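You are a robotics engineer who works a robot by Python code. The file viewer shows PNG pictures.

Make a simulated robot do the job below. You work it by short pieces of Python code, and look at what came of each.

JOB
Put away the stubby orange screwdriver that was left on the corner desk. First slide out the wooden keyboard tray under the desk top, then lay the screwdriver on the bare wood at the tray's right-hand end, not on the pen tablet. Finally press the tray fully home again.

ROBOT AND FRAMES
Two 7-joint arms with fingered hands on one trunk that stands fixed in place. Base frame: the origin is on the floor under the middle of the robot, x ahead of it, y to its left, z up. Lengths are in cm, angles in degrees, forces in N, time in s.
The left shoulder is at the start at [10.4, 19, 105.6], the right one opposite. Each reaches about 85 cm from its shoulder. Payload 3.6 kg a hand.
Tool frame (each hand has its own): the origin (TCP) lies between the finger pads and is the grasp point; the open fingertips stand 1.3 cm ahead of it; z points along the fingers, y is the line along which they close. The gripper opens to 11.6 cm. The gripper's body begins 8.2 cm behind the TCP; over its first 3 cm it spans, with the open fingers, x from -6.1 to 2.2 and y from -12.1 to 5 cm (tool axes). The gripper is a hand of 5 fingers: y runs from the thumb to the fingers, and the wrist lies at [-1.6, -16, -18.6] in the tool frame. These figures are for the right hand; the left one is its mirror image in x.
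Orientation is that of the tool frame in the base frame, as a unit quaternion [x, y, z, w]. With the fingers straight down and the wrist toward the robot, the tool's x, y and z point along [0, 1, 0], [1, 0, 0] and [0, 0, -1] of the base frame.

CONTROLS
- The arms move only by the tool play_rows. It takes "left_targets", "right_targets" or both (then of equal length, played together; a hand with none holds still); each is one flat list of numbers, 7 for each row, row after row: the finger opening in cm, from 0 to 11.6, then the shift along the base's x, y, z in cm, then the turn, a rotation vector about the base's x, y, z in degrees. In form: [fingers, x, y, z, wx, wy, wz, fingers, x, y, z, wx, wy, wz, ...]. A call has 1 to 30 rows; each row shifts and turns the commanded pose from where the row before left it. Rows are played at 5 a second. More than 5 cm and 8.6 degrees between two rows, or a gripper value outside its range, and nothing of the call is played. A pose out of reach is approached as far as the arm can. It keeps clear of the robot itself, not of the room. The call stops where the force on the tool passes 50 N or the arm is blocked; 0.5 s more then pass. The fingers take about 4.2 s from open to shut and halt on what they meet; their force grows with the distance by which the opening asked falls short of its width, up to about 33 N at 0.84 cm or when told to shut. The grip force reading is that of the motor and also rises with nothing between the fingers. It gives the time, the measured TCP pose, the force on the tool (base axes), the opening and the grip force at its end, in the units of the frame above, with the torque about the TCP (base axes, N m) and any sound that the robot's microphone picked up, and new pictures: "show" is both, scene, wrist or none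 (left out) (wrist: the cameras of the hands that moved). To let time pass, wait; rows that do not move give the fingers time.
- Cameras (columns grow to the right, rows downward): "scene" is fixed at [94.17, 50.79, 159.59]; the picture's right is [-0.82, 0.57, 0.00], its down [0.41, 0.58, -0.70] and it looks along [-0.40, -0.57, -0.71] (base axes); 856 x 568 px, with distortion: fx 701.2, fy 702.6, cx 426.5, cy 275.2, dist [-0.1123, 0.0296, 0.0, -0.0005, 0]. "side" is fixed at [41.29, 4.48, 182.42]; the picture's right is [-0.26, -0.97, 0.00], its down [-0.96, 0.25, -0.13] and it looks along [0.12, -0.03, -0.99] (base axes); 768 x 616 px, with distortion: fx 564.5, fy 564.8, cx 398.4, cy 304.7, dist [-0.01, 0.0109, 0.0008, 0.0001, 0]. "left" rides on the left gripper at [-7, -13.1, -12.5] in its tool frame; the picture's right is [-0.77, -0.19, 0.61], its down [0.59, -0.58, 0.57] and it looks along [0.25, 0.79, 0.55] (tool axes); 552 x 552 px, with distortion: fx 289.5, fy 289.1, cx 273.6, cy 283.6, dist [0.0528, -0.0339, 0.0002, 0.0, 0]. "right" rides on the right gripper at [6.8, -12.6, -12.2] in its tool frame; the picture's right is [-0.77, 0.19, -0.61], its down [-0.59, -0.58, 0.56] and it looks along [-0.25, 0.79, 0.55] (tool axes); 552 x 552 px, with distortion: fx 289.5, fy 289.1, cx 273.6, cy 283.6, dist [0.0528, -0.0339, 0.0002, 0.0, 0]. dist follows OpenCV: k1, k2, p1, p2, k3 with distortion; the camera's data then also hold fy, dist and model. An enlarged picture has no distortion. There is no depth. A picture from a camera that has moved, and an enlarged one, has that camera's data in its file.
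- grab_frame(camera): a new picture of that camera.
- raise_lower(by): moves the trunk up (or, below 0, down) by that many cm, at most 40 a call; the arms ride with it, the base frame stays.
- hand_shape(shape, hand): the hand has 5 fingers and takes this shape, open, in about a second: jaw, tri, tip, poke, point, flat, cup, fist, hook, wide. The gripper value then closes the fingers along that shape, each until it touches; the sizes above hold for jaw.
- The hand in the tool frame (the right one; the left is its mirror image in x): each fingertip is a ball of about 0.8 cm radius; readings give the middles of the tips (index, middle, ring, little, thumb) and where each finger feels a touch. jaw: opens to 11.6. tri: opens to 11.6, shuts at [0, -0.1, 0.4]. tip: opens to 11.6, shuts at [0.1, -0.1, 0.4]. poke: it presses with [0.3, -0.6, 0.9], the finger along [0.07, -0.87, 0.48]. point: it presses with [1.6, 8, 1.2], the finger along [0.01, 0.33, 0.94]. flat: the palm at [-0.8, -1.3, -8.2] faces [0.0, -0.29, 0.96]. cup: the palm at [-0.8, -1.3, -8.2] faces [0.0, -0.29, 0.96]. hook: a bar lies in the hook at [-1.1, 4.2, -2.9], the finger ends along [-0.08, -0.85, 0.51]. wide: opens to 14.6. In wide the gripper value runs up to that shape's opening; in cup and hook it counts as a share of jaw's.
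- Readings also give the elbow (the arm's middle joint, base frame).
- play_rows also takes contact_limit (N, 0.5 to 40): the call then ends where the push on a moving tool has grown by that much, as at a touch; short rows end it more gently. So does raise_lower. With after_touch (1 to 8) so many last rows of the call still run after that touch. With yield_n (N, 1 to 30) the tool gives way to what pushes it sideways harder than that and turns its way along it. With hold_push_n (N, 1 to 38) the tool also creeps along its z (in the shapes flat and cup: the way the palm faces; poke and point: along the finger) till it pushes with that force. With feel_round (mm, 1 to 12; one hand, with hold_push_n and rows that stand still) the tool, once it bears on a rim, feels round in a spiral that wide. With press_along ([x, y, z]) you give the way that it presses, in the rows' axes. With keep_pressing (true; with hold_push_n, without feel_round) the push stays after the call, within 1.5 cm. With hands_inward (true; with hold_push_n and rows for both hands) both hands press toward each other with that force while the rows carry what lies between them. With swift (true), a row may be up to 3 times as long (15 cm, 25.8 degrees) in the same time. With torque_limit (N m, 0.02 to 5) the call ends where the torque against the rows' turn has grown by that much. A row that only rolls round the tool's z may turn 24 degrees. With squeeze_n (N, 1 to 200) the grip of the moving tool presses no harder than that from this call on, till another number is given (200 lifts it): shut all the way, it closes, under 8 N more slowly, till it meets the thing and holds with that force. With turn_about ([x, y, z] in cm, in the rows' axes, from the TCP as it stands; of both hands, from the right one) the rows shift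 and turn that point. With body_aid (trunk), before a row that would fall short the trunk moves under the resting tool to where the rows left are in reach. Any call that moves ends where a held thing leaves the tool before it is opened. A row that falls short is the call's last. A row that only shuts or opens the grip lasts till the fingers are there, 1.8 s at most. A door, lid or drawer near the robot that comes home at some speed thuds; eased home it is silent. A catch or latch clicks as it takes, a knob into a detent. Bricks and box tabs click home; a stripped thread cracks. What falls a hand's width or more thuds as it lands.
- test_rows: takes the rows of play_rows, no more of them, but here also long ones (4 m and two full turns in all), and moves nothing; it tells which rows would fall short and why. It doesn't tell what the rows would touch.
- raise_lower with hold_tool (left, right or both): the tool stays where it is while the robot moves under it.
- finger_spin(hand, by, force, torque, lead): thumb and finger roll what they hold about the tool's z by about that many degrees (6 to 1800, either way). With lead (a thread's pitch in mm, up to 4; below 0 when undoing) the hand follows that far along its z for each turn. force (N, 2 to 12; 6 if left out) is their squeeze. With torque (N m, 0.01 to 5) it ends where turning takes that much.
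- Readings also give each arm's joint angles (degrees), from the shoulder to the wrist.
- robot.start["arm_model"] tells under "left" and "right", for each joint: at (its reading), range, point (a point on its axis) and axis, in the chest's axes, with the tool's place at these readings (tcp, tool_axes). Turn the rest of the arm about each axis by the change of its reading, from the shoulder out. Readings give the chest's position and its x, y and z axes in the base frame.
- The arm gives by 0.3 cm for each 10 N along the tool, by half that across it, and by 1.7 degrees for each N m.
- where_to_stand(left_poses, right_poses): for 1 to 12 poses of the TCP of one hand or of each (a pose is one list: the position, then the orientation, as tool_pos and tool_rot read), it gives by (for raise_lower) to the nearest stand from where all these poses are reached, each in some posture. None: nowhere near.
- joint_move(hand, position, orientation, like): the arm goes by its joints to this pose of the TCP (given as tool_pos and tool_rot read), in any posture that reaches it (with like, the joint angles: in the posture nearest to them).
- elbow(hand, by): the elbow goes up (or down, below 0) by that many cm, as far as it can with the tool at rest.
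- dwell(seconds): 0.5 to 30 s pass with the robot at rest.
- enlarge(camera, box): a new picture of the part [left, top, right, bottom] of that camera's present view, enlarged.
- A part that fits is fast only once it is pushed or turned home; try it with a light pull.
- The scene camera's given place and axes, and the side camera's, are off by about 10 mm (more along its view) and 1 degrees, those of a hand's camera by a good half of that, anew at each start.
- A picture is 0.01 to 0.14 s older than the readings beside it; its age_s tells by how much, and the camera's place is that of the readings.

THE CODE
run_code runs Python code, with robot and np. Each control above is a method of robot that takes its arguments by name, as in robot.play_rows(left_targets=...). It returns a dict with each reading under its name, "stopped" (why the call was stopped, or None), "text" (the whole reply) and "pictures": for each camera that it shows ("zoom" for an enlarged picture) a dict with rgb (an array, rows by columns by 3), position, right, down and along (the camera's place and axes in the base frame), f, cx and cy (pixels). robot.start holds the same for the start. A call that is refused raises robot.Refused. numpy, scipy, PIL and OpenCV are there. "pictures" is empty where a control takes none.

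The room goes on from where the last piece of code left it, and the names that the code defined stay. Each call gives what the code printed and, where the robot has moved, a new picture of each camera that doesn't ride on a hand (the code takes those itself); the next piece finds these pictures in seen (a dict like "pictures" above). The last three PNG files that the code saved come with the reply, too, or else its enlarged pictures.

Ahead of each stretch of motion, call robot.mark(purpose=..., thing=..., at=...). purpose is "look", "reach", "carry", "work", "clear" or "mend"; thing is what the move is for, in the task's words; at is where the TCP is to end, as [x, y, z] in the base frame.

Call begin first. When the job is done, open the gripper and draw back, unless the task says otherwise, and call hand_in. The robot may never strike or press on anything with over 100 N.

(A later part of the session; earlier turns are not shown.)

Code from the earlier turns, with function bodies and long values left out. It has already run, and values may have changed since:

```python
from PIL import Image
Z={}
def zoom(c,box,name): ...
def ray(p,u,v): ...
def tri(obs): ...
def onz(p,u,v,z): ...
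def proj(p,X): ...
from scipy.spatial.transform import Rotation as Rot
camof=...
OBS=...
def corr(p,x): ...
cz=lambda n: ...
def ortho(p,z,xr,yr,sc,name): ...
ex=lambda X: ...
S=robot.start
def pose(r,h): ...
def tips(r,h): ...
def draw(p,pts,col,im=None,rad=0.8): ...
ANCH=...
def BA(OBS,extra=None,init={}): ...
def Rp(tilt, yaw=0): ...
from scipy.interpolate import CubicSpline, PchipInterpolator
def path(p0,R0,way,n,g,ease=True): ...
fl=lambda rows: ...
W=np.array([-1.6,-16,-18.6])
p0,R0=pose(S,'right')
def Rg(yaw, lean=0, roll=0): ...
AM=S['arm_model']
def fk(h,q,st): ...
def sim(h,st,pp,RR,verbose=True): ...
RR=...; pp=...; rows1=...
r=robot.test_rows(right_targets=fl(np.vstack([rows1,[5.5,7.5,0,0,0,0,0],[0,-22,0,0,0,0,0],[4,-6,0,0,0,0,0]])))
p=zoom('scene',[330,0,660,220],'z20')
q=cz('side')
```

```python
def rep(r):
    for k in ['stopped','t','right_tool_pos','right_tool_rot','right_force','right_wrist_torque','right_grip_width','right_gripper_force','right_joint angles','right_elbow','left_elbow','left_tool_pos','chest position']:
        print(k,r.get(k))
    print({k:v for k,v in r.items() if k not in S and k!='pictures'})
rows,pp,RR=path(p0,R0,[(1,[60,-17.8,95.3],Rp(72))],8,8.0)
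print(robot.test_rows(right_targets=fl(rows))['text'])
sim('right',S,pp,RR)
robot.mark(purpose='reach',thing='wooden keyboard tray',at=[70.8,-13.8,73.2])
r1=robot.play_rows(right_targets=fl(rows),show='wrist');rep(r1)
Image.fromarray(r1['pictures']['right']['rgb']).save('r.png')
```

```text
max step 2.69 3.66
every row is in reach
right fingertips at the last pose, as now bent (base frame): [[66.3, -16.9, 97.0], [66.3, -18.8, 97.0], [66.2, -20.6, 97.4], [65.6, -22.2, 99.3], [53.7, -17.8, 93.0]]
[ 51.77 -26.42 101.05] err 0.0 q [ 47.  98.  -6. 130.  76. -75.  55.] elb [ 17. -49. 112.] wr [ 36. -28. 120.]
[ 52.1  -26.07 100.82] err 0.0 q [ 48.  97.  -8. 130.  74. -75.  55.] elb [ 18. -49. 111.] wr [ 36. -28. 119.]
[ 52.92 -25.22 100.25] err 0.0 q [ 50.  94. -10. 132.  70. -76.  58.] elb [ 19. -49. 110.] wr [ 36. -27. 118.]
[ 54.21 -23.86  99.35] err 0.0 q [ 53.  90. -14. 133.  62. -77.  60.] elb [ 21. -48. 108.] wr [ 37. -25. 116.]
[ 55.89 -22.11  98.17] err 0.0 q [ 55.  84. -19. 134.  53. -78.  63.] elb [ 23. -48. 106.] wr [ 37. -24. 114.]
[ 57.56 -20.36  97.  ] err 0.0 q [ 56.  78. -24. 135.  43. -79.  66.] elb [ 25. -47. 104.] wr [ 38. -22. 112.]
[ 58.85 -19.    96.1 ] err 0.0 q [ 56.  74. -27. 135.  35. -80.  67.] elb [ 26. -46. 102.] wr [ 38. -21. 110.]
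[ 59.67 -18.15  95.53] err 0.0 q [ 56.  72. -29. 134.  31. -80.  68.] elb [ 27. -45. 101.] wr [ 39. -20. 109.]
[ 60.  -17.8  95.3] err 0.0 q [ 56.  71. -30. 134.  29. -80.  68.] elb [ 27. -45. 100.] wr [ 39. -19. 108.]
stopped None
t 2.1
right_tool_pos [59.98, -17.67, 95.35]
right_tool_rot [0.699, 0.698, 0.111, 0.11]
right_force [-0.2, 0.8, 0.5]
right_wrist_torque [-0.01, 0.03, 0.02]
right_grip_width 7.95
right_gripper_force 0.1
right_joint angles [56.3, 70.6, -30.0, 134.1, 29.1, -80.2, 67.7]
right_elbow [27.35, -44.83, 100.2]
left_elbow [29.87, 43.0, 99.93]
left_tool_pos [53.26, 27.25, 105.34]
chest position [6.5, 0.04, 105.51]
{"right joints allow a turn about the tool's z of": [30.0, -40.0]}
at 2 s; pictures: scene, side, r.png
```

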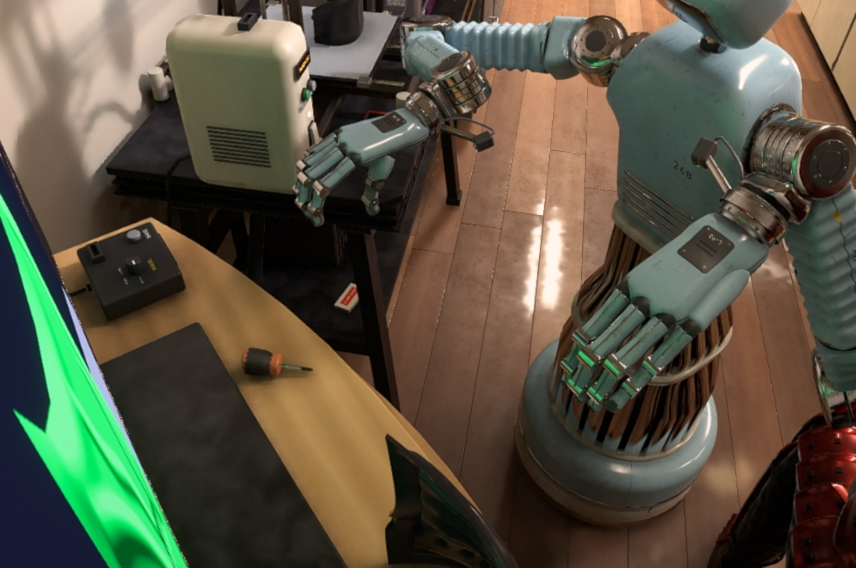

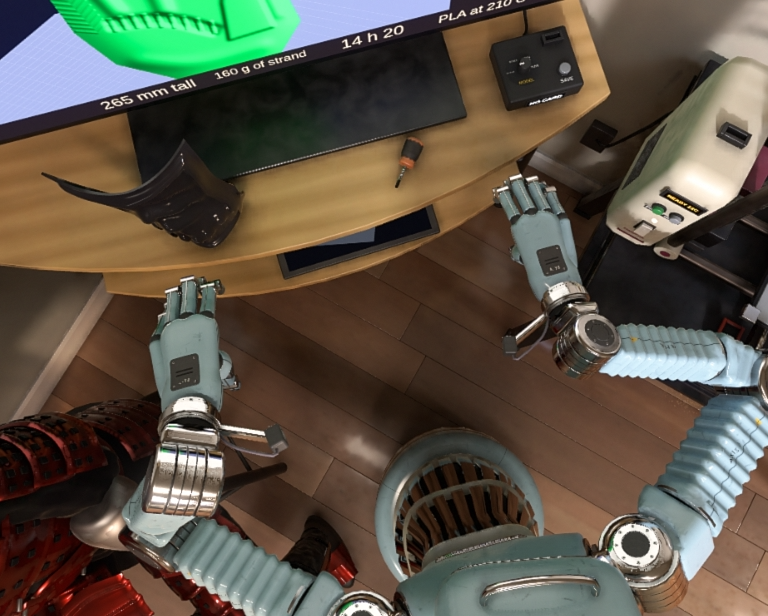

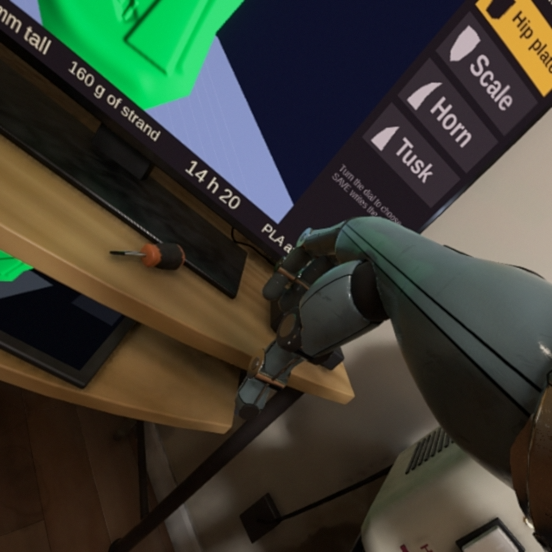

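```python
zoom('right',[90,190,260,320],'z21');camof['z21']='right'
zoom('right',[0,270,260,460],'z22');camof['z22']='right'
zoom('scene',[350,0,520,150],'z23');camof['z23']='scene'
Z['r1']=r1['pictures']['right'];camof['r1']='right'
def simfull(h,st,pp,RR,q=None):
    q=np.array(st[h+'_joint angles'],float) if q is None else q.copy();rg=np.array(AM[h]['range']);out=[]
    for p,R in zip(pp,RR):
        for it in range(40):
            t,Rt,pts,ax=fk(h,q,st)
            e=np.r_[p-t,20*(R*Rt.inv()).as_rotvec()]
            if np.linalg.norm(e)<.02: break
            J=np.vstack([np.cross(ax,t-pts).T,20*ax.T])
            dq=np.degrees(J.T@np.linalg.solve(J@J.T+1*np.eye(6),e));dq*=min(1,4/abs(dq).max())
            q=np.clip(q+dq,rg[:,0],rg[:,1])
        out.append((q.copy(),pts,np.linalg.norm(e)))
    return out
e1=np.array([-1,-1,0])/2**.5;e2=np.array([1,-1,0])/2**.5;tc=np.array([44.7,-27.6,0])
def dbox(x,lo,hi):
    l=np.stack([(x-tc)@e1,(x-tc)@e2,x[:,2]],1);return np.linalg.norm(np.maximum(0,np.maximum(np.array(lo)-l,l-np.array(hi))),axis=1).min()
def clear(pts):
    x=np.vstack([np.linspace(pts[2],pts[3],8),np.linspace(pts[3],pts[4],4),np.linspace(pts[4],pts[5],8)])
    return np.array([dbox(x,[0,0,0],[100,60,82.3]),dbox(x,[23,3,82],[50,6,89]),dbox(x,[0,14.5,82],[9,38,112])])
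p1,R1=pose(r1,'right')
Rx=lambda a:Rot.from_euler('x',a,degrees=True)
for ym,roll,yaw,xm in [(-15,0,0,62.5),(-15,20,0,62.5),(-15,35,0,62.5),(-15,0,15,62.5),(-15,0,-15,62.5),(-10,0,0,62.5),(-15,0,0,60),(-19,0,0,61),(-15,20,15,61),(-15,20,-15,62)]:
    rows,pp,RR=path(p1,R1,[(.45,[xm,ym,85],Rx(roll)*Rp(51,yaw)),(1,[63.3,-13.8,73.2],Rp(25))],14,5.5)
    o=simfull('right',r1,pp,RR);cl=np.array([clear(x[1]) for x in o])
    print(ym,roll,yaw,xm,cl.min(0),o[-1][0],o[-1][1][3],max(x[2] for x in o))
```

```text
z21 (552, 552, 3) {'position': array([ 44.16, -10.85, 103.02]), 'right': array([-0.01, -0.77,  0.64]), 'down': array([-0.38, -0.59, -0.72]), 'along': array([ 0.93, -0.25, -0.28]), 'f': 955.9, 'cx': 596.7, 'cy': 369.7, 'age_s': 0.024}
z22 (552, 552, 3) {'position': array([ 44.16, -10.85, 103.02]), 'right': array([-0.01, -0.77,  0.64]), 'down': array([-0.38, -0.59, -0.72]), 'along': array([ 0.93, -0.25, -0.28]), 'f': 623.1, 'cx': 580.7, 'cy': 103.2, 'age_s': 0.024}
z23 (569, 856, 3) {'position': array([ 94.17,  50.79, 159.59]), 'right': array([-0.82,  0.57,  0.  ]), 'down': array([ 0.41,  0.58, -0.7 ]), 'along': array([-0.4 , -0.57, -0.71]), 'f': 2578.1, 'cx': 395.6, 'cy': 1029.6, 'age_s': 0.079}
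max step 2.28 4.34
-15 0 0 62.5 [ 7.49  6.64 17.12] [ 31.04  34.91 -55.41  82.09 -93.57 -66.05 130.81] [ 21.45 -33.48  79.99] 0.016674486675057196
max step 2.28 6.53
-15 20 0 62.5 [ 7.94  6.96 17.12] [  26.28   30.94  -46.43   81.88 -101.11  -59.35  131.81] [ 19.22 -32.19  78.38] 0.016886801352872224
max step 2.28 9.65
-15 35 0 62.5 [ 8.19  7.47 17.12] [  22.37   26.44  -38.19   81.67 -109.19  -53.05  133.88] [ 17.26 -30.51  77.  ] 0.016225724101456118
max step 2.28 5.68
-15 0 15 62.5 [ 7.09  7.4  17.12] [ 19.21 -23.    30.53  81.47 -50.55  41.61  28.25] [13.48 -7.72 76.24] 0.02564322805858654
max step 2.28 5.66
-15 0 -15 62.5 [ 7.    7.34 17.12] [ 42.33  40.21 -74.58  82.43 -79.94 -79.43 131.58] [ 26.18 -34.61  83.54] 0.008691854946068162
max step 2.93 4.34
-10 0 0 62.5 [ 7.06  6.88 17.12] [ 35.41  37.54 -63.09  82.25 -87.83 -71.57 130.73] [ 23.36 -34.19  81.4 ] 0.018609246250576146
max step 2.21 4.34
-15 0 0 60 [ 7.96  6.85 17.12] [ 31.69  35.35 -56.58  82.12 -92.66 -66.9  130.76] [ 21.74 -33.61  80.2 ] 0.018859860177070243
max step 2.3 4.34
-19 0 0 61 [ 7.75  7.73 17.12] [ 28.09  32.61 -49.95  81.96 -98.02 -62.01 131.28] [ 20.09 -32.76  79.  ] 0.019030714077414152
max step 2.22 7.87
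-15 20 15 61 [ 7.87  8.1  17.12] [ 19.   -22.73  29.97  81.46 -49.88  41.32  27.89] [13.41 -7.84 76.18] 0.007452519327409357
max step 2.25 7.43
-15 20 -15 62 [ 7.11  6.45 17.12] [ 38.8   39.05 -68.79  82.35 -83.84 -75.53 131.02] [ 24.77 -34.49  82.46] 0.016601829429630885
at 2 s; pictures: z21.png, z22.png, z23.png
```

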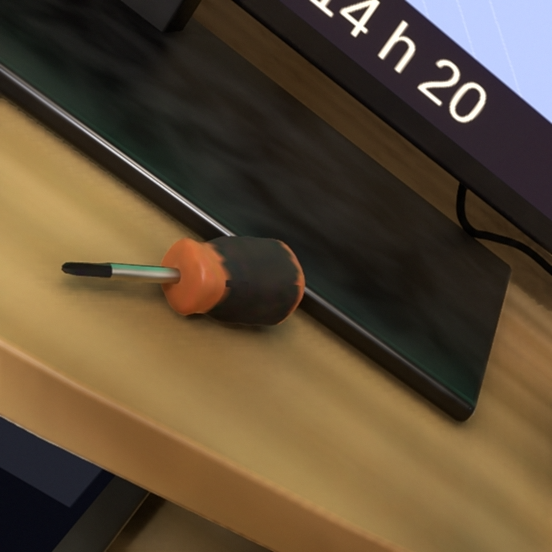

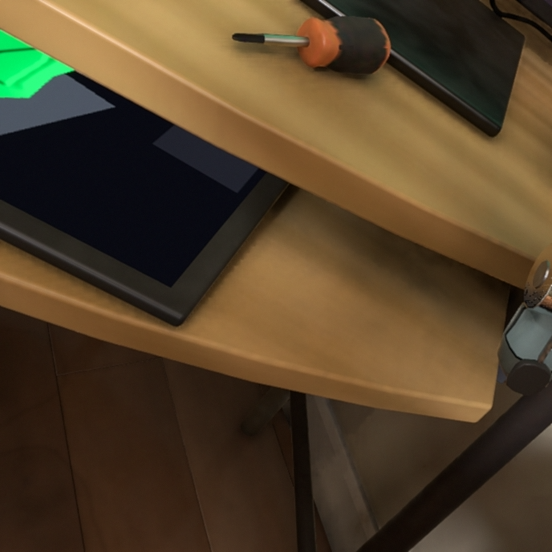

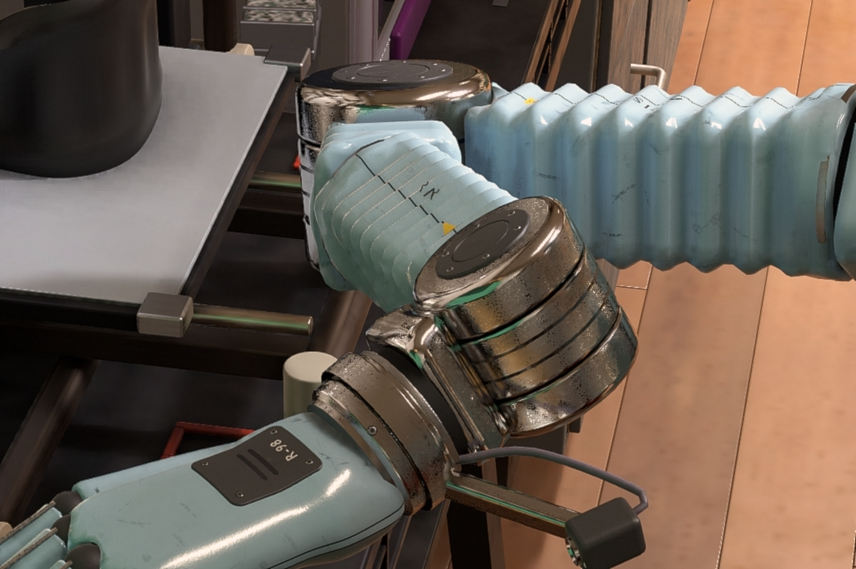

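```python
OBS['tip']+=[('z21',63,268)];OBS['blk']+=[('z21',110,270)];OBS['junc']+=[('z21',176,275)];OBS['mat']+=[('z21',471,408)]
OBS['scrR']+=[('z22',171,287)];OBS['winR']+=[('z22',117,108)];OBS['tabR']+=[('z22',182,316)];OBS['trayR']+=[('z22',489,406)]
OBS['deskR']+=[('r1',353,393)]
OBS['clip']=[('z19',660,141),('z23',165,305)]
OBS['box1']=[('z2',168,197),('z22',153,143)];OBS['box2']=[('z2',230,236),('z22',237,193),('z21',70,507)]
C,X,s=BA(OBS,ex)
print(s.cost,C)
for k in X: print(k,X[k],tri([(cz(n),u,v) for n,u,v in OBS[k]])[1])
zr=X['clip'][2]-1.5
print('rod ends',onz(cz('z23'),311,325,zr),onz(cz('z23'),311,325,zr-2),onz(cz('z23'),300,183,zr),onz(cz('z19'),693,185,zr),onz(cz('z19'),693,185,zr-2))
# tray thickness
def vert(p,top,u,v):
    o,d=ray(p,u,v);t=((top-o)[:2]@d[:2])/(d[:2]@d[:2]);return o+t*d
print(vert(cz('z22'),X['trayR'],477,421), vert(cz('r1'),X['deskR'],346,405))
for u,v in [(0,271),(100,310),(200,346),(330,379),(489,406)]: print(onz(cz('z22'),u,v,X['trayR'][2]))
```

```text
291.07480117128176 {'scene': array([ 0.29,  0.32,  0.35,  0.05, -0.04, -1.04]), 'side': array([-0.08,  0.23, -0.05,  0.24, -0.56,  0.09]), 'left': array([ 0.41,  0.04, -0.15,  0.53,  0.12, -0.18]), 'right': array([ 0.26, -0.12, -1.91, -0.36,  0.12, -0.2 ])}
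tip [74.32 -2.73 85.26] [0.07 0.05 0.01 0.17 0.12]
blk [75.56 -3.69 85.45] [0.06 0.02 0.04 0.07 0.03]
junc [77.64 -5.31 85.76] [0.02 0.06 0.11 0.02 0.07]
mat [ 83.99 -18.54  85.44] [0.15 0.06 0.13 0.2  0.16]
deskR [ 82.   -45.36  84.58] [0.04 0.13 0.16]
save [ 86.35 -36.84  89.36] [0.02 0.02]
dial [ 88.3  -29.16  90.95] [0.02 0.02]
green [ 55.36 -37.55 102.42] [0.06 0.06]
grey [ 53.35 -39.58 102.36] [0.03 0.03]
led [ 54.62 -38.84  97.9 ] [0.01 0.01]
slot [ 60.24 -44.34 113.43] [0.03 0.03]
footR [ 89.47 -41.68   1.14] [0.03 0.03]
tabR [66.74 -9.44 75.35] [0.06 0.04 0.09]
scrR [67.52 -8.04 75.9 ] [0.14 0.2  0.17]
tabL [65.67 21.84 75.37] [0.13 0.1  0.05]
scrL [66.61 20.56 75.9 ] [0.07 0.07]
winR [68.38  3.34 75.95] [1.37 1.58 2.1  4.68]
trayR [ 73.06 -28.18  73.77] [0.03 0.05 0.05]
tblc [ 44.69 -27.7   76.39] [0.14 0.14]
tblc2 [ 46.74 -29.67  82.24] [0.11 0.08 0.04]
tblc3 [ 42.65 -30.16  81.93] [0.02 0.07 0.08]
clip [ 37.18 -51.57  92.57] [0.05 0.05]
box1 [74.6  -2.16 76.42] [0.07 0.07]
box2 [75.4  -7.29 75.88] [0.   0.01 0.01]
rod ends [ 30.67 -48.07  91.07] [ 28.82 -50.98  89.07] [ 23.03 -60.99  91.07] [ 33.58 -53.73  91.07] [ 33.41 -55.    89.07]
[ 73.   -28.29  72.23] [ 81.61 -45.8   82.08]
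[65.68 -2.03 73.77]
[66.26 -6.27 73.77]
[ 67.05 -10.94  73.77]
[ 69.01 -17.67  73.77]
[ 73.06 -28.14  73.77]
at 2 s; pictures: none, as the robot has not moved
```

```python
OBS['winR']=OBS['winR'][:-1]
C,X,s=BA(OBS,ex)
print(s.cost,C)
for k in ['tip','blk','junc','mat','deskR','tabR','scrR','trayR','clip']: print(k,X[k],tri([(cz(n),u,v) for n,u,v in OBS[k]])[1])
def cyl(c,a,r,h):
    u=np.cross(a,[.3,.5,.8]);u/=np.linalg.norm(u);v=np.cross(a,u);th=np.linspace(0,6.283,16,endpoint=False)
    ring=r*(np.outer(np.cos(th),u)+np.outer(np.sin(th),v))
    return np.vstack([c+ring+a*k for k in np.linspace(-h,h,5)])
def armpts(q,st):
    t,Rt,pts,ax=fk('right',q,st)
    seg=lambda a,b,r:cyl((a+b)/2,(b-a)/np.linalg.norm(b-a),r,np.linalg.norm(b-a)/2)
    return np.vstack([cyl(pts[3],ax[3],4.7,5),cyl(pts[5],ax[5],3.6,4),seg(pts[2],pts[3],4.5),seg(pts[3],pts[4],4),seg(pts[4],pts[5],4)])
def clear2(q,st):
    x=armpts(q,st)
    return np.array([dbox(x,[0,0,0],[100,60,82.3]),dbox(x,[23,3,82],[27,6,89]),dbox(x,[23,3,82],[50,6,87.5]),dbox(x,[23,4,89],[42,30,92]),dbox(x,[18,10,89],[46,40,93.5]),dbox(x,[-1,14.5,82],[9,38,112])])
for ym,roll,yaw,xm in [(-15,0,0,62.5),(-19,0,0,61),(-19,15,0,60),(-19,15,5,60),(-19,25,5,60),(-19,25,0,59)]:
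    rows,pp,RR=path(p1,R1,[(.45,[xm,ym,85],Rx(roll)*Rp(51,yaw)),(1,[63.3,-13.8,73.2],Rp(25))],14,5.5)
    o=simfull('right',r1,pp,RR);cl=np.array([clear2(x[0],r1) for x in o])
    print(ym,roll,yaw,xm,cl.min(0),o[-1][0],o[-1][1][3],max(x[2] for x in o),'j6',max(x[0][5] for x in o),'j4',max(x[0][3] for x in o))
    print(robot.test_rows(right_targets=fl(rows))['text'][:100])
```

```text
29.78727675375488 {'scene': array([ 0.3 ,  0.35,  0.38,  0.06, -0.06, -1.08]), 'side': array([-0.11,  0.19,  0.06,  0.22, -0.52,  0.02]), 'left': array([ 0.39, -0.02, -0.26,  0.33,  0.16, -0.15]), 'right': array([ 0.23, -0.08, -1.76, -0.37,  0.1 , -0.24])}
tip [74.32 -2.79 85.18] [0.07 0.02 0.03 0.14 0.08]
blk [75.56 -3.75 85.36] [0.07 0.05 0.06 0.04 0.03]
junc [77.65 -5.36 85.67] [0.01 0.06 0.11 0.01 0.04]
mat [ 84.   -18.57  85.35] [0.17 0.06 0.14 0.24 0.19]
deskR [ 82.04 -45.34  84.54] [0.05 0.13 0.17]
tabR [66.8  -9.49 75.26] [0.03 0.04 0.07]
scrR [67.8  -8.09 75.48] [0.11 0.17 0.15]
trayR [ 73.08 -28.19  73.74] [0.03 0.06 0.07]
clip [ 37.26 -51.58  92.57] [0.06 0.06]
max step 2.28 4.34
-15 0 0 62.5 [ 2.5   1.9   2.33  1.26  6.29 13.19] [ 31.04  34.91 -55.41  82.09 -93.57 -66.05 130.81] [ 21.45 -33.48  79.99] 0.016674486675057196 j6 -57.42844228374975 j4 134.4661917364045
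every row is in reach
right fingertips at the last pose, as now bent (base frame): [[65.7, -13.0, 77
max step 2.3 4.34
-19 0 0 61 [ 3.6   2.64  3.11  1.7   6.29 13.19] [ 28.09  32.61 -49.95  81.96 -98.02 -62.01 131.28] [ 20.09 -32.76  79.  ] 0.019030714077414152 j6 -51.570346508469775 j4 135.60825448978238
every row is in reach
right fingertips at the last pose, as now bent (base frame): [[65.7, -13.0, 77
max step 2.38 5.65
-19 15 0 60 [ 4.08  2.51  3.77  1.59  6.29 13.19] [  24.64   29.22  -43.1    81.79 -104.21  -56.82  132.49] [ 18.42 -31.57  77.81] 0.013100236423151754 j6 -44.34135788050347 j4 135.76446846062228
every row is in reach
right fingertips at the last pose, as now bent (base frame): [[65.7, -13.0, 77
max step 2.38 5.9
-19 15 5 60 [ 4.63  2.95  4.13  1.76  6.29 13.19] [  20.16   23.17  -32.94   81.54 -115.14  -49.05  135.99] [ 16.08 -29.19  76.2 ] 0.013901681401879877 j6 -27.689630917240404 j4 135.32096587556612
every row is in reach
right fingertips at the last pose, as now bent (base frame): [[65.7, -13.0, 77
max step 2.38 7.76
-19 25 5 60 [ 4.9   2.98  3.81  1.72  6.29 13.19] [  17.67   18.49  -26.14   81.38 -124.09  -44.04  139.94] [ 14.69 -27.21  75.3 ] 0.010545188650642563 j6 -16.552661844761392 j4 135.05430071504458
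every row is in reach
right fingertips at the last pose, as now bent (base frame): [[65.7, -13.0, 77
max step 2.46 7.51
-19 25 0 59 [ 4.87  2.62  3.66  1.63  6.29 13.19] [  22.25   26.27  -37.91   81.66 -109.49  -52.84  133.98] [ 17.19 -30.44  76.95] 0.017383189927258635 j6 -38.315587509053515 j4 136.8237562803353
every row is in reach
right fingertips at the last pose, as now bent (base frame): [[65.7, -13.0, 77
at 2 s; pictures: scene, side
```

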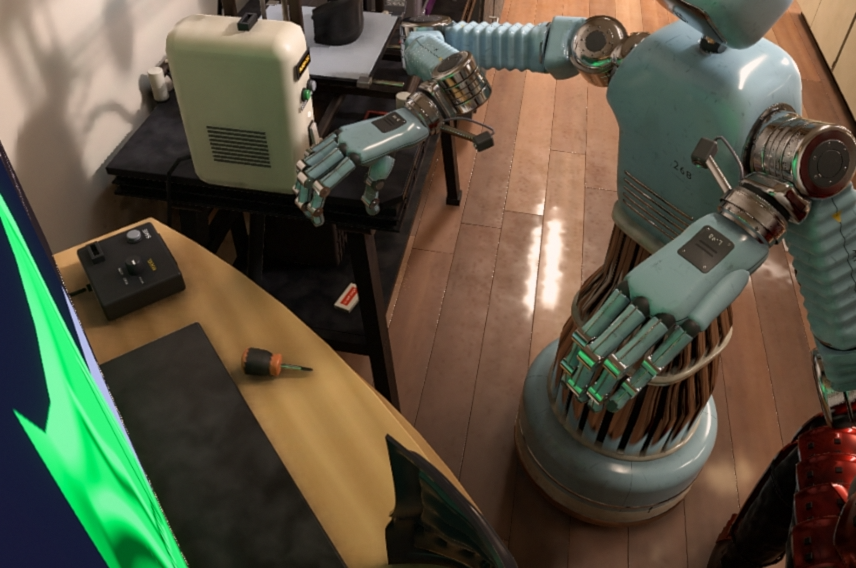

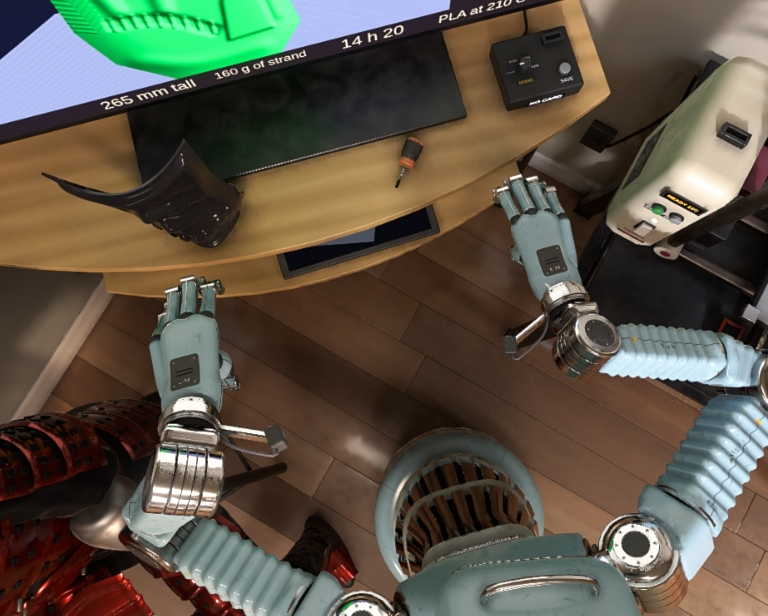

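```python
import io,contextlib,itertools
def quiet(f,*a,**k):
    with contextlib.redirect_stdout(io.StringIO()): return f(*a,**k)
hb=np.array([[x,y,z] for x in(-6.1,2.4) for y,z in[(-9,-13),(-5,-14),(-9,-9),(-3,-8),(0,-11),(3,-8),(6,-4),(5,0)]]+[[8,-12.6,-12.2],[7,-14.5,-14]])
def armpts(q,st):
    t,Rt,pts,ax=fk('right',q,st)
    seg=lambda a,b,r:cyl((a+b)/2,(b-a)/np.linalg.norm(b-a),r,np.linalg.norm(b-a)/2)
    return np.vstack([cyl(pts[3],ax[3],4.7,5),cyl(pts[5],ax[5],3.6,4),seg(pts[2],pts[3],4.5),seg(pts[3],pts[4],4),seg(pts[4],pts[5],4),seg(pts[5],pts[5]+9*ax[6],3.6),t+Rt.apply(hb)])
res=[]
for fm,ym,roll,yaw,xm in itertools.product([.25,.35],[-17,-19,-21],[0,12,20],[0,6],[58,60]):
    zm=95.35-22*fm
    rows,pp,RR=quiet(path,p1,R1,[(fm,[xm,ym,zm],Rx(roll)*Rp(72-47*fm,yaw)),(.65,[61.5,-15,81],Rx(roll*.6)*Rp(41,0)),(1,[63.3,-13.8,73.0],Rp(25))],14,5.5)
    o=simfull('right',r1,pp,RR);cl=np.array([clear2(x[0],r1) for x in o])
    res.append((cl.min(),(fm,ym,roll,yaw,xm),cl.min(0),o[-1][0].round(),max(x[0][3] for x in o),np.linalg.norm(rows[:,4:],axis=1).max()))
res.sort(key=lambda x:-x[0])
for x in res[:20]: print(x)
```

```text
(np.float64(2.5439937555473215), (0.25, -21, 0, 6, 58), array([4.18, 5.17, 4.87, 2.54, 6.29, 9.82]), array([  26.,   30.,  -45.,   81., -102.,  -59.,  132.]), np.float64(137.69835315552666), np.float64(4.883858417397797))
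(np.float64(2.5439937555473215), (0.35, -21, 0, 6, 58), array([4.52, 5.31, 5.4 , 2.54, 6.29, 9.91]), array([  25.,   30.,  -44.,   81., -103.,  -58.,  133.]), np.float64(137.71687611006055), np.float64(5.084559426209801))
(np.float64(2.5367713207069493), (0.25, -21, 0, 6, 60), array([3.96, 4.39, 4.52, 2.54, 6.29, 9.56]), array([  25.,   30.,  -45.,   81., -103.,  -58.,  133.]), np.float64(134.7439536129666), np.float64(4.883858417397797))
(np.float64(2.534945889674401), (0.35, -21, 0, 6, 60), array([4.46, 4.54, 4.92, 2.53, 6.29, 9.51]), array([  25.,   29.,  -44.,   81., -104.,  -57.,  133.]), np.float64(134.83812923748823), np.float64(5.084559426209801))
(np.float64(2.52421043020251), (0.35, -21, 12, 6, 58), array([3.85, 5.3 , 5.67, 2.52, 6.29, 8.27]), array([  23.,   27.,  -39.,   81., -109.,  -54.,  134.]), np.float64(137.0805543012942), np.float64(5.673822207914506))
(np.float64(2.521095545805299), (0.25, -21, 12, 6, 58), array([4.92, 5.22, 5.5 , 2.52, 6.29, 8.06]), array([  23.,   27.,  -40.,   81., -108.,  -54.,  134.]), np.float64(136.72075222039527), np.float64(5.904696260977442))
(np.float64(2.482867451194722), (0.35, -21, 20, 6, 58), array([3.38, 5.18, 5.63, 2.48, 6.29, 7.39]), array([  21.,   25.,  -35.,   81., -113.,  -51.,  135.]), np.float64(136.61213558292678), np.float64(7.161523970106844))
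(np.float64(2.478128449638734), (0.25, -21, 20, 6, 58), array([4.22, 5.23, 5.78, 2.48, 6.29, 7.08]), array([  21.,   25.,  -36.,   81., -113.,  -51.,  135.]), np.float64(136.0159413904578), np.float64(8.24622689828579))
(np.float64(2.4650077271958155), (0.25, -21, 12, 6, 60), array([4.62, 4.33, 4.91, 2.47, 6.29, 7.74]), array([  23.,   27.,  -39.,   81., -109.,  -54.,  134.]), np.float64(134.50400580962196), np.float64(5.904696260977442))
(np.float64(2.425617553675982), (0.35, -21, 12, 6, 60), array([4.43, 4.35, 4.98, 2.43, 6.29, 7.78]), array([  22.,   26.,  -38.,   81., -109.,  -53.,  134.]), np.float64(134.6327405264106), np.float64(5.673822207914506))
(np.float64(2.4207701140714883), (0.25, -21, 20, 6, 60), array([4.83, 4.65, 5.04, 2.42, 6.29, 6.72]), array([  21.,   24.,  -35.,   81., -113.,  -51.,  136.]), np.float64(134.3295197854771), np.float64(8.24622689828579))
(np.float64(2.4180655320576165), (0.25, -19, 0, 6, 58), array([ 3.82,  4.1 ,  4.35,  2.42,  6.29, 11.75]), array([  27.,   31.,  -47.,   81., -101.,  -60.,  132.]), np.float64(138.56782490190267), np.float64(4.883858417397797))
(np.float64(2.402762731299463), (0.25, -21, 0, 0, 58), array([ 3.07,  3.71,  3.64,  2.4 ,  6.29, 10.15]), array([ 29.,  33., -51.,  81., -97., -63., 132.]), np.float64(139.3314002792818), np.float64(4.448335304976834))
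(np.float64(2.390118771275516), (0.35, -21, 0, 0, 58), array([ 3.15,  4.25,  3.86,  2.39,  6.29, 10.07]), array([ 29.,  33., -51.,  81., -98., -63., 132.]), np.float64(139.16660938661468), np.float64(4.483623531319386))
(np.float64(2.3619470052751), (0.35, -19, 0, 6, 58), array([ 4.08,  4.53,  4.59,  2.36,  6.29, 11.8 ]), array([  26.,   31.,  -47.,   81., -101.,  -60.,  132.]), np.float64(138.50340562815393), np.float64(5.084559426209801))
(np.float64(2.35043284883549), (0.35, -21, 20, 6, 60), array([3.93, 4.64, 5.02, 2.35, 6.29, 6.83]), array([  21.,   24.,  -35.,   81., -114.,  -50.,  136.]), np.float64(134.513884689185), np.float64(7.161523970106844))
(np.float64(2.301160421676645), (0.25, -21, 12, 0, 58), array([3.89, 4.69, 4.44, 2.3 , 6.29, 8.56]), array([  26.,   31.,  -46.,   81., -102.,  -59.,  132.]), np.float64(138.0467065524419), np.float64(5.378547511435968))
(np.float64(2.2775036262245383), (0.25, -21, 20, 0, 58), array([4.58, 4.7 , 5.1 , 2.28, 6.29, 7.68]), array([  24.,   29.,  -42.,   81., -105.,  -56.,  133.]), np.float64(137.41053578397828), np.float64(7.816505137629433))
(np.float64(2.2764928230661825), (0.35, -21, 12, 0, 58), array([4.17, 4.42, 4.81, 2.28, 6.29, 8.49]), array([  26.,   31.,  -46.,   81., -102.,  -59.,  132.]), np.float64(138.21206235366773), np.float64(5.361280397219991))
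(np.float64(2.2737386730700915), (0.25, -19, 12, 6, 58), array([4.31, 4.61, 4.92, 2.27, 6.29, 9.97]), array([  24.,   28.,  -42.,   81., -106.,  -56.,  133.]), np.float64(137.51353719722283), np.float64(5.904696260977442))
at 2 s; pictures: none, as the robot has not moved
```

```python
fm=.33
rows,pp,RR=path(p1,R1,[(fm,[59,-19.3,95.35-22*fm],Rp(72-47*fm,6)),(.65,[61.3,-15,81],Rp(41,1)),(1,[63.6,-13.3,73.0],Rp(25))],14,5.5)
o=simfull('right',r1,pp,RR);print(np.array([clear2(x[0],r1) for x in o]).min(0),o[-1][0])
t=robot.test_rows(right_targets=fl(np.vstack([rows,[5.5,7.2,0,0,0,0,0],[0,-22,0,0,0,0,0],[4,-6,0,0,0,0,0]])))['text'];print(t)
if t.startswith('every'):
    r2=robot.play_rows(right_targets=fl(rows),show='wrist');rep(r2)
    Z['r2']=r2['pictures']['right'];camof['r2']='right'
    Image.fromarray(r2['pictures']['right']['rgb']).save('r.png')
    zoom('right',[0,100,360,460],'z24');camof['z24']='right'
    zoom('side',[380,140,560,300],'z25');camof['z25']='side'
```

```text
max step 2.72 4.84
[ 4.27  4.39  4.47  2.34  6.29 11.32] [  26.39   29.46  -45.54   80.61 -102.36  -58.64  132.14]
every row is in reach
right fingertips at the last pose, as now bent (base frame): [[45.2, -12.5, 77.1], [45.1, -14.4, 77.2], [44.8, -16.2, 77.5], [43.3, -17.8, 78.4], [41.1, -13.4, 68.4]]
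stopped None
t 5.4
right_tool_pos [63.57, -13.35, 72.9]
right_tool_rot [0.593, 0.597, 0.382, 0.381]
right_force [0.4, 1.0, -0.5]
right_wrist_torque [-0.02, 0.02, 0.01]
right_grip_width 5.58
right_gripper_force 0.2
right_joint angles [26.2, 29.5, -45.5, 80.6, -103.0, -58.6, 132.5]
right_elbow [19.35, -31.26, 78.01]
left_elbow [29.88, 42.87, 99.92]
left_tool_pos [53.25, 27.25, 105.34]
chest position [6.47, 0.05, 105.56]
{"right joints allow a turn about the tool's z of": [110.0, -150.0]}
z24 (552, 552, 3) {'position': array([47.15, -6.48, 66.52]), 'right': array([-0.47, -0.77,  0.43]), 'down': array([ 0.27, -0.59, -0.76]), 'along': array([ 0.84, -0.24,  0.49]), 'f': 448.6, 'cx': 418.7, 'cy': 281.7, 'age_s': 0.022}
z25 (614, 768, 3) {'position': array([ 41.29,   4.48, 182.42]), 'right': array([-0.26, -0.97,  0.  ]), 'down': array([-0.96,  0.25, -0.13]), 'along': array([ 0.12, -0.03, -0.99]), 'f': 2163.4, 'cx': 108.9, 'cy': 632.2, 'age_s': 0.063}
at 5 s; pictures: scene, side, r.png, z24.png, z25.png
```

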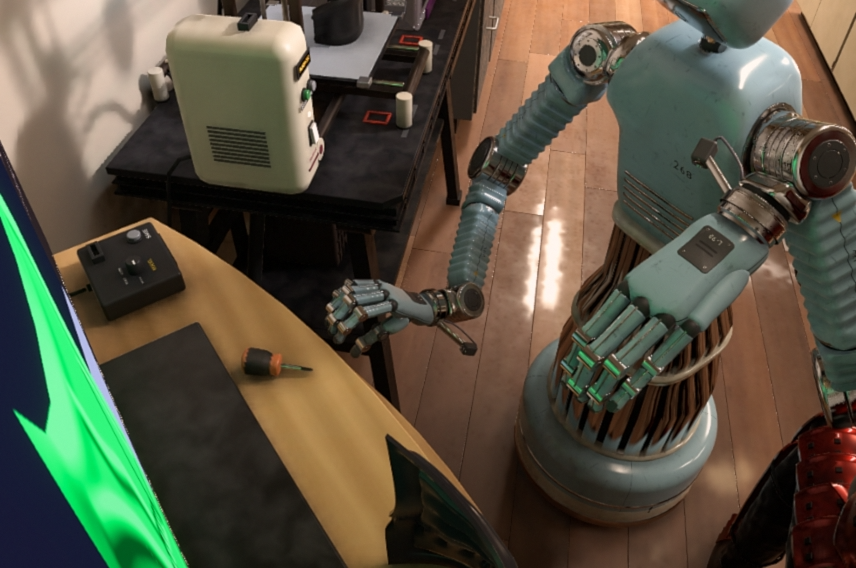

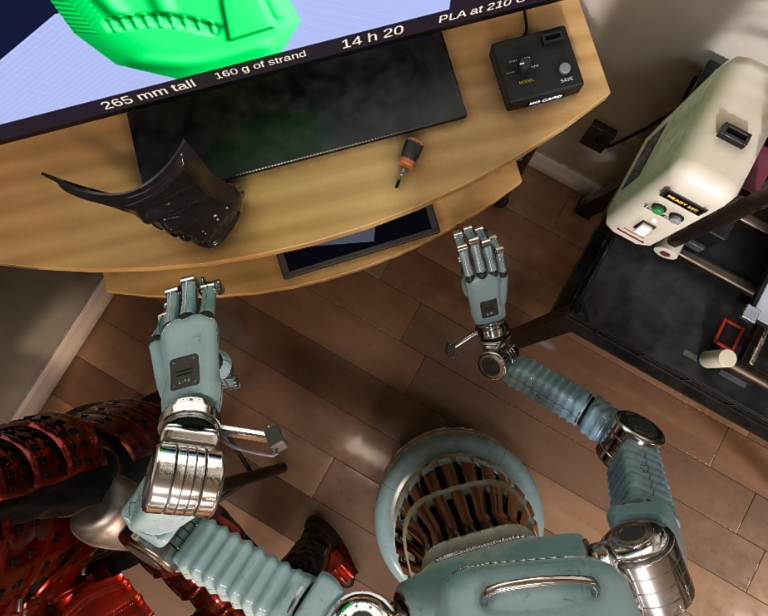

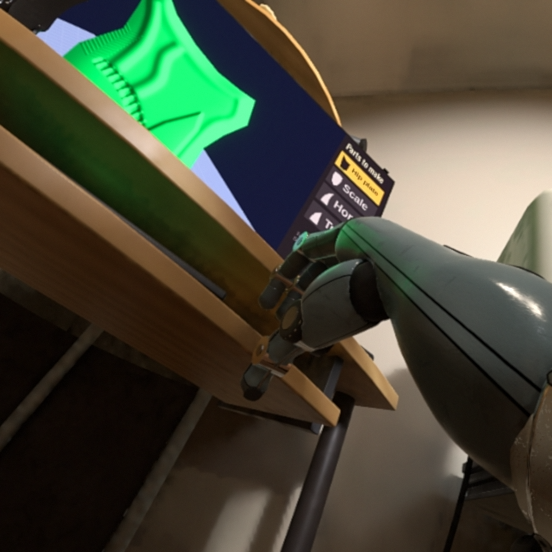

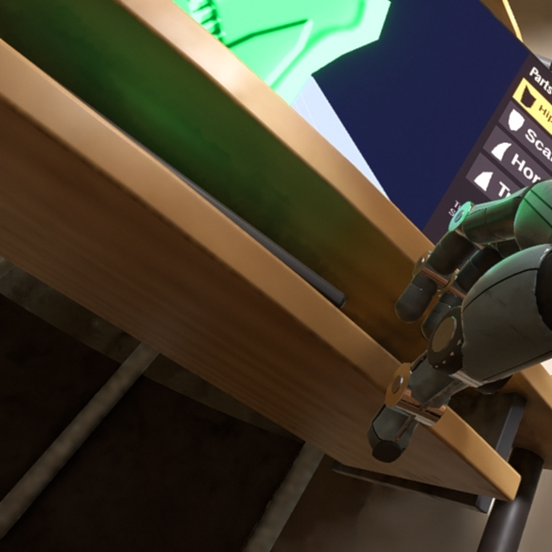

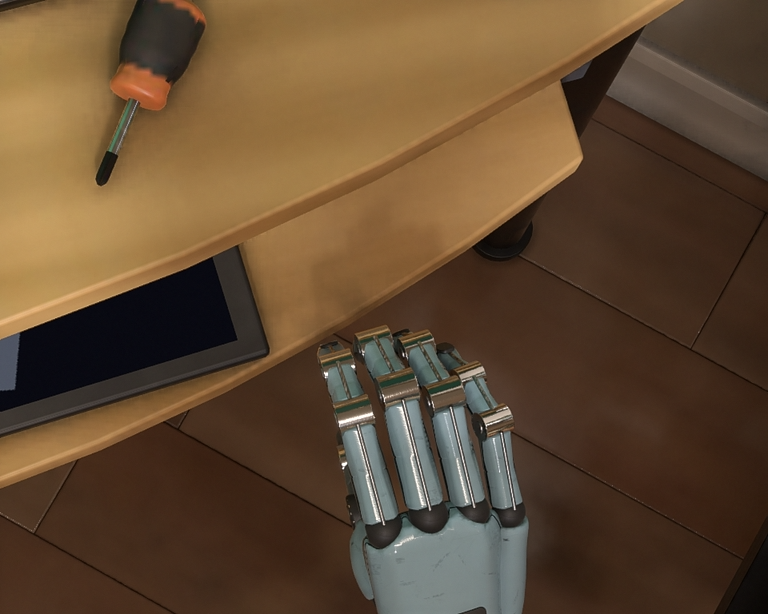

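```python
OBS['trayR']+=[('z24',521,477)];OBS['tabR']+=[('z24',345,296)];OBS['deskR']+=[('r2',398,396)]
OBS['trayRb']=[('z24',513,501),('z22',477,421),('z6',207,296),('z1',626,289)]
OBS['deskRb']=[('r2',394,410),('r1',346,405),('z13',645,423)]
T2=tips(r2,'right')
print(proj(cz('z24'),T2),proj(cz('z25'),T2))
ANCH+=[('z24',T2[0],412,303),('z24',T2[4],388,438),('z25',T2[0],333,353)]
C,X,s=BA(OBS,ex)
print(s.cost,C)
for k in ['tip','blk','junc','mat','deskR','deskRb','tabR','scrR','trayR','trayRb','clip']: print(k,X[k],tri([(cz(n),u,v) for n,u,v in OBS[k]])[1])
for u,v in [(0,271),(100,310),(200,346),(265,363),(330,379),(489,406)]: print(onz(cz('z22'),u,v,X['trayR'][2]))
for u,v in [(130,416),(300,348),(380,311),(450,277),(600,198),(768,90)]: print('desk',onz(cz('z1'),u,v,X['deskR'][2]))
print(r2['right_fingertips'])
```

```text
[[411.04 307.28]
 [439.33 329.17]
 [467.9  340.51]
 [514.29 340.04]
 [391.96 435.2 ]] [[331.36 360.98]
 [368.72 350.2 ]
 [401.74 349.1 ]
 [445.34 361.73]
 [352.43 439.1 ]]
40.85879107454902 {'scene': array([ 0.24,  0.35,  0.36,  0.05, -0.01, -1.1 ]), 'side': array([-0.11,  0.1 ,  0.03,  0.16, -0.53,  0.08]), 'left': array([ 0.38, -0.03, -0.31,  0.27,  0.15, -0.12]), 'right': array([ 0.27, -0.07, -1.74, -0.43,  0.03, -0.24])}
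tip [74.31 -2.79 85.14] [0.07 0.02 0.03 0.14 0.07]
blk [75.55 -3.75 85.32] [0.07 0.05 0.05 0.03 0.04]
junc [77.64 -5.36 85.62] [0.01 0.06 0.1  0.01 0.03]
mat [ 83.99 -18.59  85.29] [0.17 0.06 0.15 0.23 0.2 ]
deskR [ 82.   -45.5   84.38] [0.04 0.07 0.27 0.18]
deskRb [ 81.78 -45.58  81.94] [0.18 0.23 0.07]
tabR [67.   -9.48 74.91] [0.14 0.04 0.09 0.06]
scrR [67.79 -8.09 75.43] [0.11 0.17 0.15]
trayR [ 72.83 -28.13  73.96] [0.08 0.09 0.11 0.08]
trayRb [ 72.85 -28.25  72.28] [0.07 0.07 0.   0.13]
clip [ 37.2  -51.6   92.53] [0.05 0.05]
[65.5  -2.18 73.96]
[66.07 -6.37 73.96]
[ 66.86 -10.99  73.96]
[ 67.75 -14.16  73.96]
[ 68.8  -17.66  73.96]
[ 72.81 -28.    73.96]
desk [69.39  2.3  84.38]
desk [70.63 -7.28 84.38]
desk [ 71.48 -11.88  84.38]
desk [ 72.31 -15.96  84.38]
desk [ 74.44 -24.84  84.38]
desk [ 77.89 -35.2   84.38]
[[0.92, 3.52, 0.46], [-1.05, 3.53, 0.5], [-2.62, 3.58, -0.01], [-4.35, 3.85, -1.68], [-0.03, -3.62, 0.53]]
at 5 s; pictures: none, as the robot has not moved
```

```python
p2,R2=pose(r2,'right')
for nm,a,b in [('PIP',(461,216),(337,418)),('DIP',(422,268),(321,366)),('MCP',(535,205),(372,530))]:
    x,e=tri([(cz('z24'),*a),(cz('z25'),*b)]);print(nm,x,e,R2.inv().apply(x-p2))
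print(onz(cz('z25'),397,388,80.5),onz(cz('z25'),373,336,78))
```

```text
PIP [ 61.8  -11.28  79.58] [0.03 0.03] [ 2.06  5.34 -4.39]
DIP [ 64.86 -11.63  77.77] [0.09 0.09] [ 1.71  4.97 -0.85]
MCP [ 56.33 -11.78  77.55] [0.01 0.01] [ 1.61  1.21 -8.51]
[ 62.28 -14.36  80.5 ] [ 65.64 -14.4   78.  ]
at 5 s; pictures: none, as the robot has not moved
```

```python
robot.mark(purpose='reach',thing='wooden keyboard tray',at=[70.2,-13.3,73.05])
rows,pp,RR=path([63.6,-13.3,73.0],Rp(25),[(1,[70.2,-13.3,73.1],Rp(25))],7,lambda u:5.5 if u<.6 else 4.2)
r3=robot.play_rows(right_targets=fl(rows));rep(r3)
if r3['stopped'] is None and np.linalg.norm(r3['right_force'])<5:
    r3=robot.play_rows(right_targets=fl([[0,0,0,0,0,0,0]]*3),squeeze_n=22,show='wrist');rep(r3)
    print(tips(r3,'right'))
    zoom('right',[100,150,400,450],'z26')
```

```text
max step 1.69 0.0
stopped None
t 7.3
right_tool_pos [70.0, -13.34, 72.72]
right_tool_rot [0.594, 0.598, 0.38, 0.381]
right_force [-6.1, 0.3, -7.7]
right_wrist_torque [-0.05, -0.17, 0.02]
right_grip_width 4.09
right_gripper_force 0.1
right_joint angles [36.2, 25.9, -46.0, 65.2, -103.1, -57.3, 140.0]
right_elbow [24.52, -28.86, 79.28]
left_elbow [29.88, 42.87, 99.92]
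left_tool_pos [53.26, 27.23, 105.35]
chest position [6.48, 0.03, 105.55]
{'right_touch': [None, None, None, None, [0.39, -1.59, -2.07]], "right joints allow a turn about the tool's z of": [300.0, -140.0]}
at 7 s; pictures: scene, side
```

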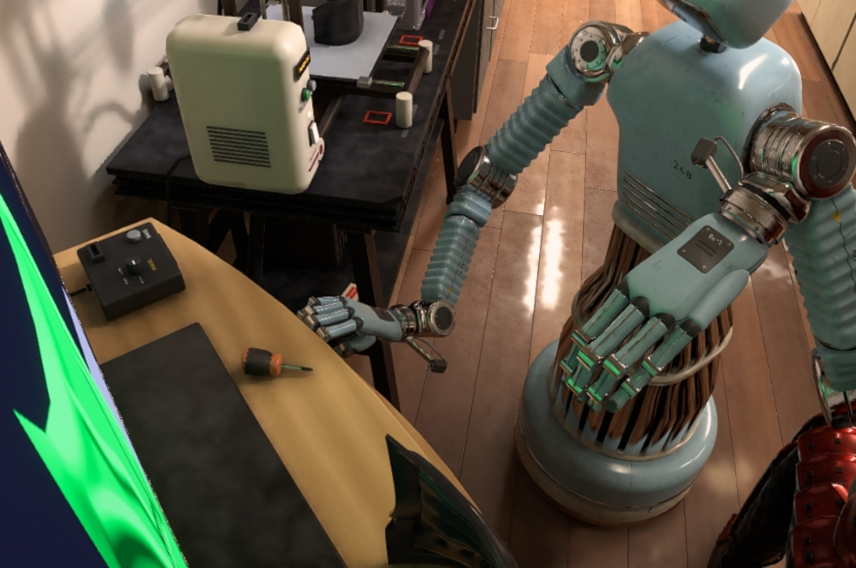

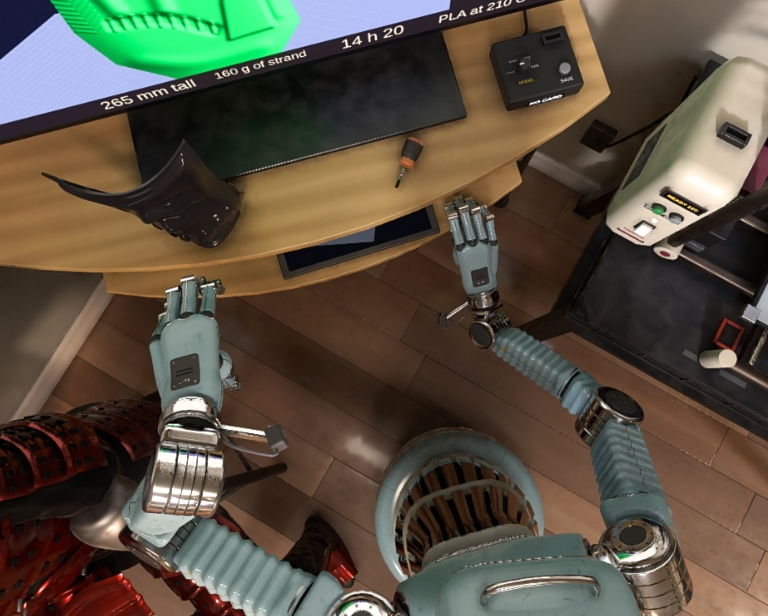

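```python
zoom('right',[180,220,400,440],'z26');camof['z26']='right'
zoom('scene',[280,270,460,390],'z27');camof['z27']='scene'
print(r3['right_fingertips'],tips(r3,'right'))
p3,R3=pose(r3,'right');print(p3+R3.apply([0.39,-1.59,-2.07]))
```

```text
z26 (552, 552, 3) {'position': array([53.54, -6.6 , 66.33]), 'right': array([-0.47, -0.77,  0.43]), 'down': array([ 0.27, -0.59, -0.76]), 'along': array([ 0.84, -0.24,  0.49]), 'f': 732.4, 'cx': 235.1, 'cy': 160.7, 'age_s': 0.048}
z27 (569, 856, 3) {'position': array([ 94.17,  50.79, 159.59]), 'right': array([-0.82,  0.57,  0.  ]), 'down': array([ 0.41,  0.58, -0.7 ]), 'along': array([-0.4 , -0.57, -0.71]), 'f': 3302.9, 'cx': 696.5, 'cy': 24.7, 'age_s': 0.103}
[[0.8, 2.76, 0.54], [-1.0, 2.78, 0.44], [-2.69, 2.75, -0.06], [-4.31, 3.09, -1.73], [-0.01, -3.04, 0.39]] [[ 71.65 -12.52  74.99]
 [ 71.57 -14.32  75.06]
 [ 71.11 -16.01  75.25]
 [ 69.75 -17.64  76.27]
 [ 69.07 -13.37  69.8 ]]
[ 67.45 -12.96  72.15]
at 7 s; pictures: z26.png, z27.png
```

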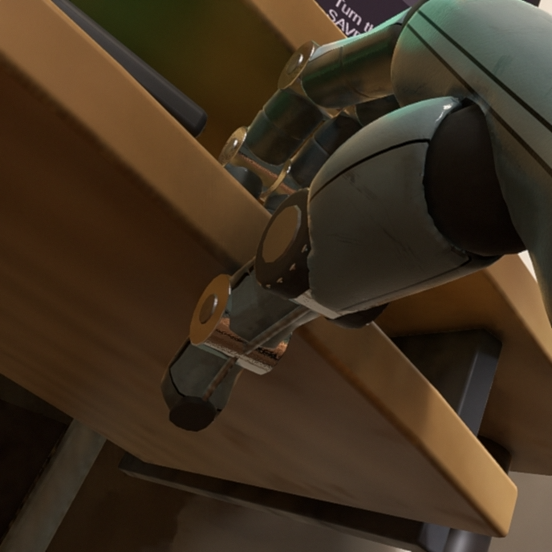

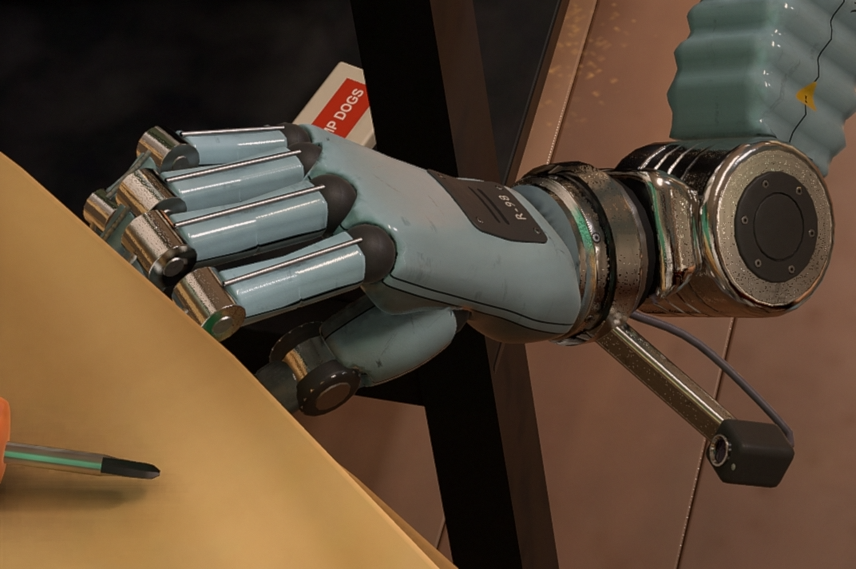

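```python
pc,Rc=np.array([70.2,-13.3,73.1]),Rp(25)
for tl in [12,8,5]:
    rows,pp,RR=path(pc,Rc,[(1,[68.9,-13.3,73.0],Rp(tl))],6,4.2)
    ext=[np.array([x,-13.3,73.]) for x in np.arange(66,40,-3)]
    o=simfull('right',r3,list(pp)+ext,RR+[Rp(tl)]*len(ext))
    print(tl,o[6][0],o[6][1][3],o[-1][0],o[-1][1][[3,5]],np.array([clear2(x[0],r3) for x in o]).min(0))
    print(robot.test_rows(right_targets=fl(np.vstack([rows,[0,-22,0,0,0,0,0],[4,-4,0,0,0,0,0]])))['text'])
```

```text
max step 0.35 3.44
12 [  41.99   18.46  -50.48   42.3  -113.42  -76.19  155.69] [ 26.93 -24.1   79.57] [   5.66   34.09  -57.07   92.72 -123.56  -84.95  132.29] [[  7.25 -34.6   77.83]
 [ 20.44 -14.91  61.22]] [ 5.26 11.73 11.73 15.02 19.66 17.94]
every row is in reach
right fingertips at the last pose, as now bent (base frame): [[43.9, -12.6, 75.6], [43.8, -14.4, 75.7], [43.4, -16.1, 75.7], [41.8, -17.7, 76.4], [42.6, -13.4, 70.0]]
max step 0.35 4.5
8 [  46.42   12.97  -51.39   26.93 -115.3   -83.9   163.38] [ 28.63 -20.61  80.3 ] [   7.79   32.69  -57.97   87.88 -125.6   -89.4   134.37] [[  8.36 -33.85  77.39]
 [ 21.32 -14.91  59.74]] [ 5.26 11.73 11.73 15.02 19.66 17.96]
every row is in reach
right fingertips at the last pose, as now bent (base frame): [[43.7, -12.6, 75.6], [43.6, -14.4, 75.8], [43.2, -16.1, 75.7], [41.6, -17.7, 76.4], [42.8, -13.4, 70.0]]
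max step 0.35 5.29
5 [  51.72    6.56  -53.94    9.24 -113.09  -90.46  171.65] [ 29.9  -17.42  81.29] [170.   -11.08  16.48   2.   -44.99 -49.25 172.  ] [[ 16.42   3.79 130.17]
 [ 26.54  24.72 147.42]] [ 5.26 11.73 11.73 15.02 19.66 18.81]
every row is in reach
right fingertips at the last pose, as now bent (base frame): [[43.6, -12.6, 75.7], [43.5, -14.4, 75.8], [43.1, -16.1, 75.7], [41.4, -17.7, 76.3], [43.0, -13.4, 70.0]]
at 7 s; pictures: scene, side
```

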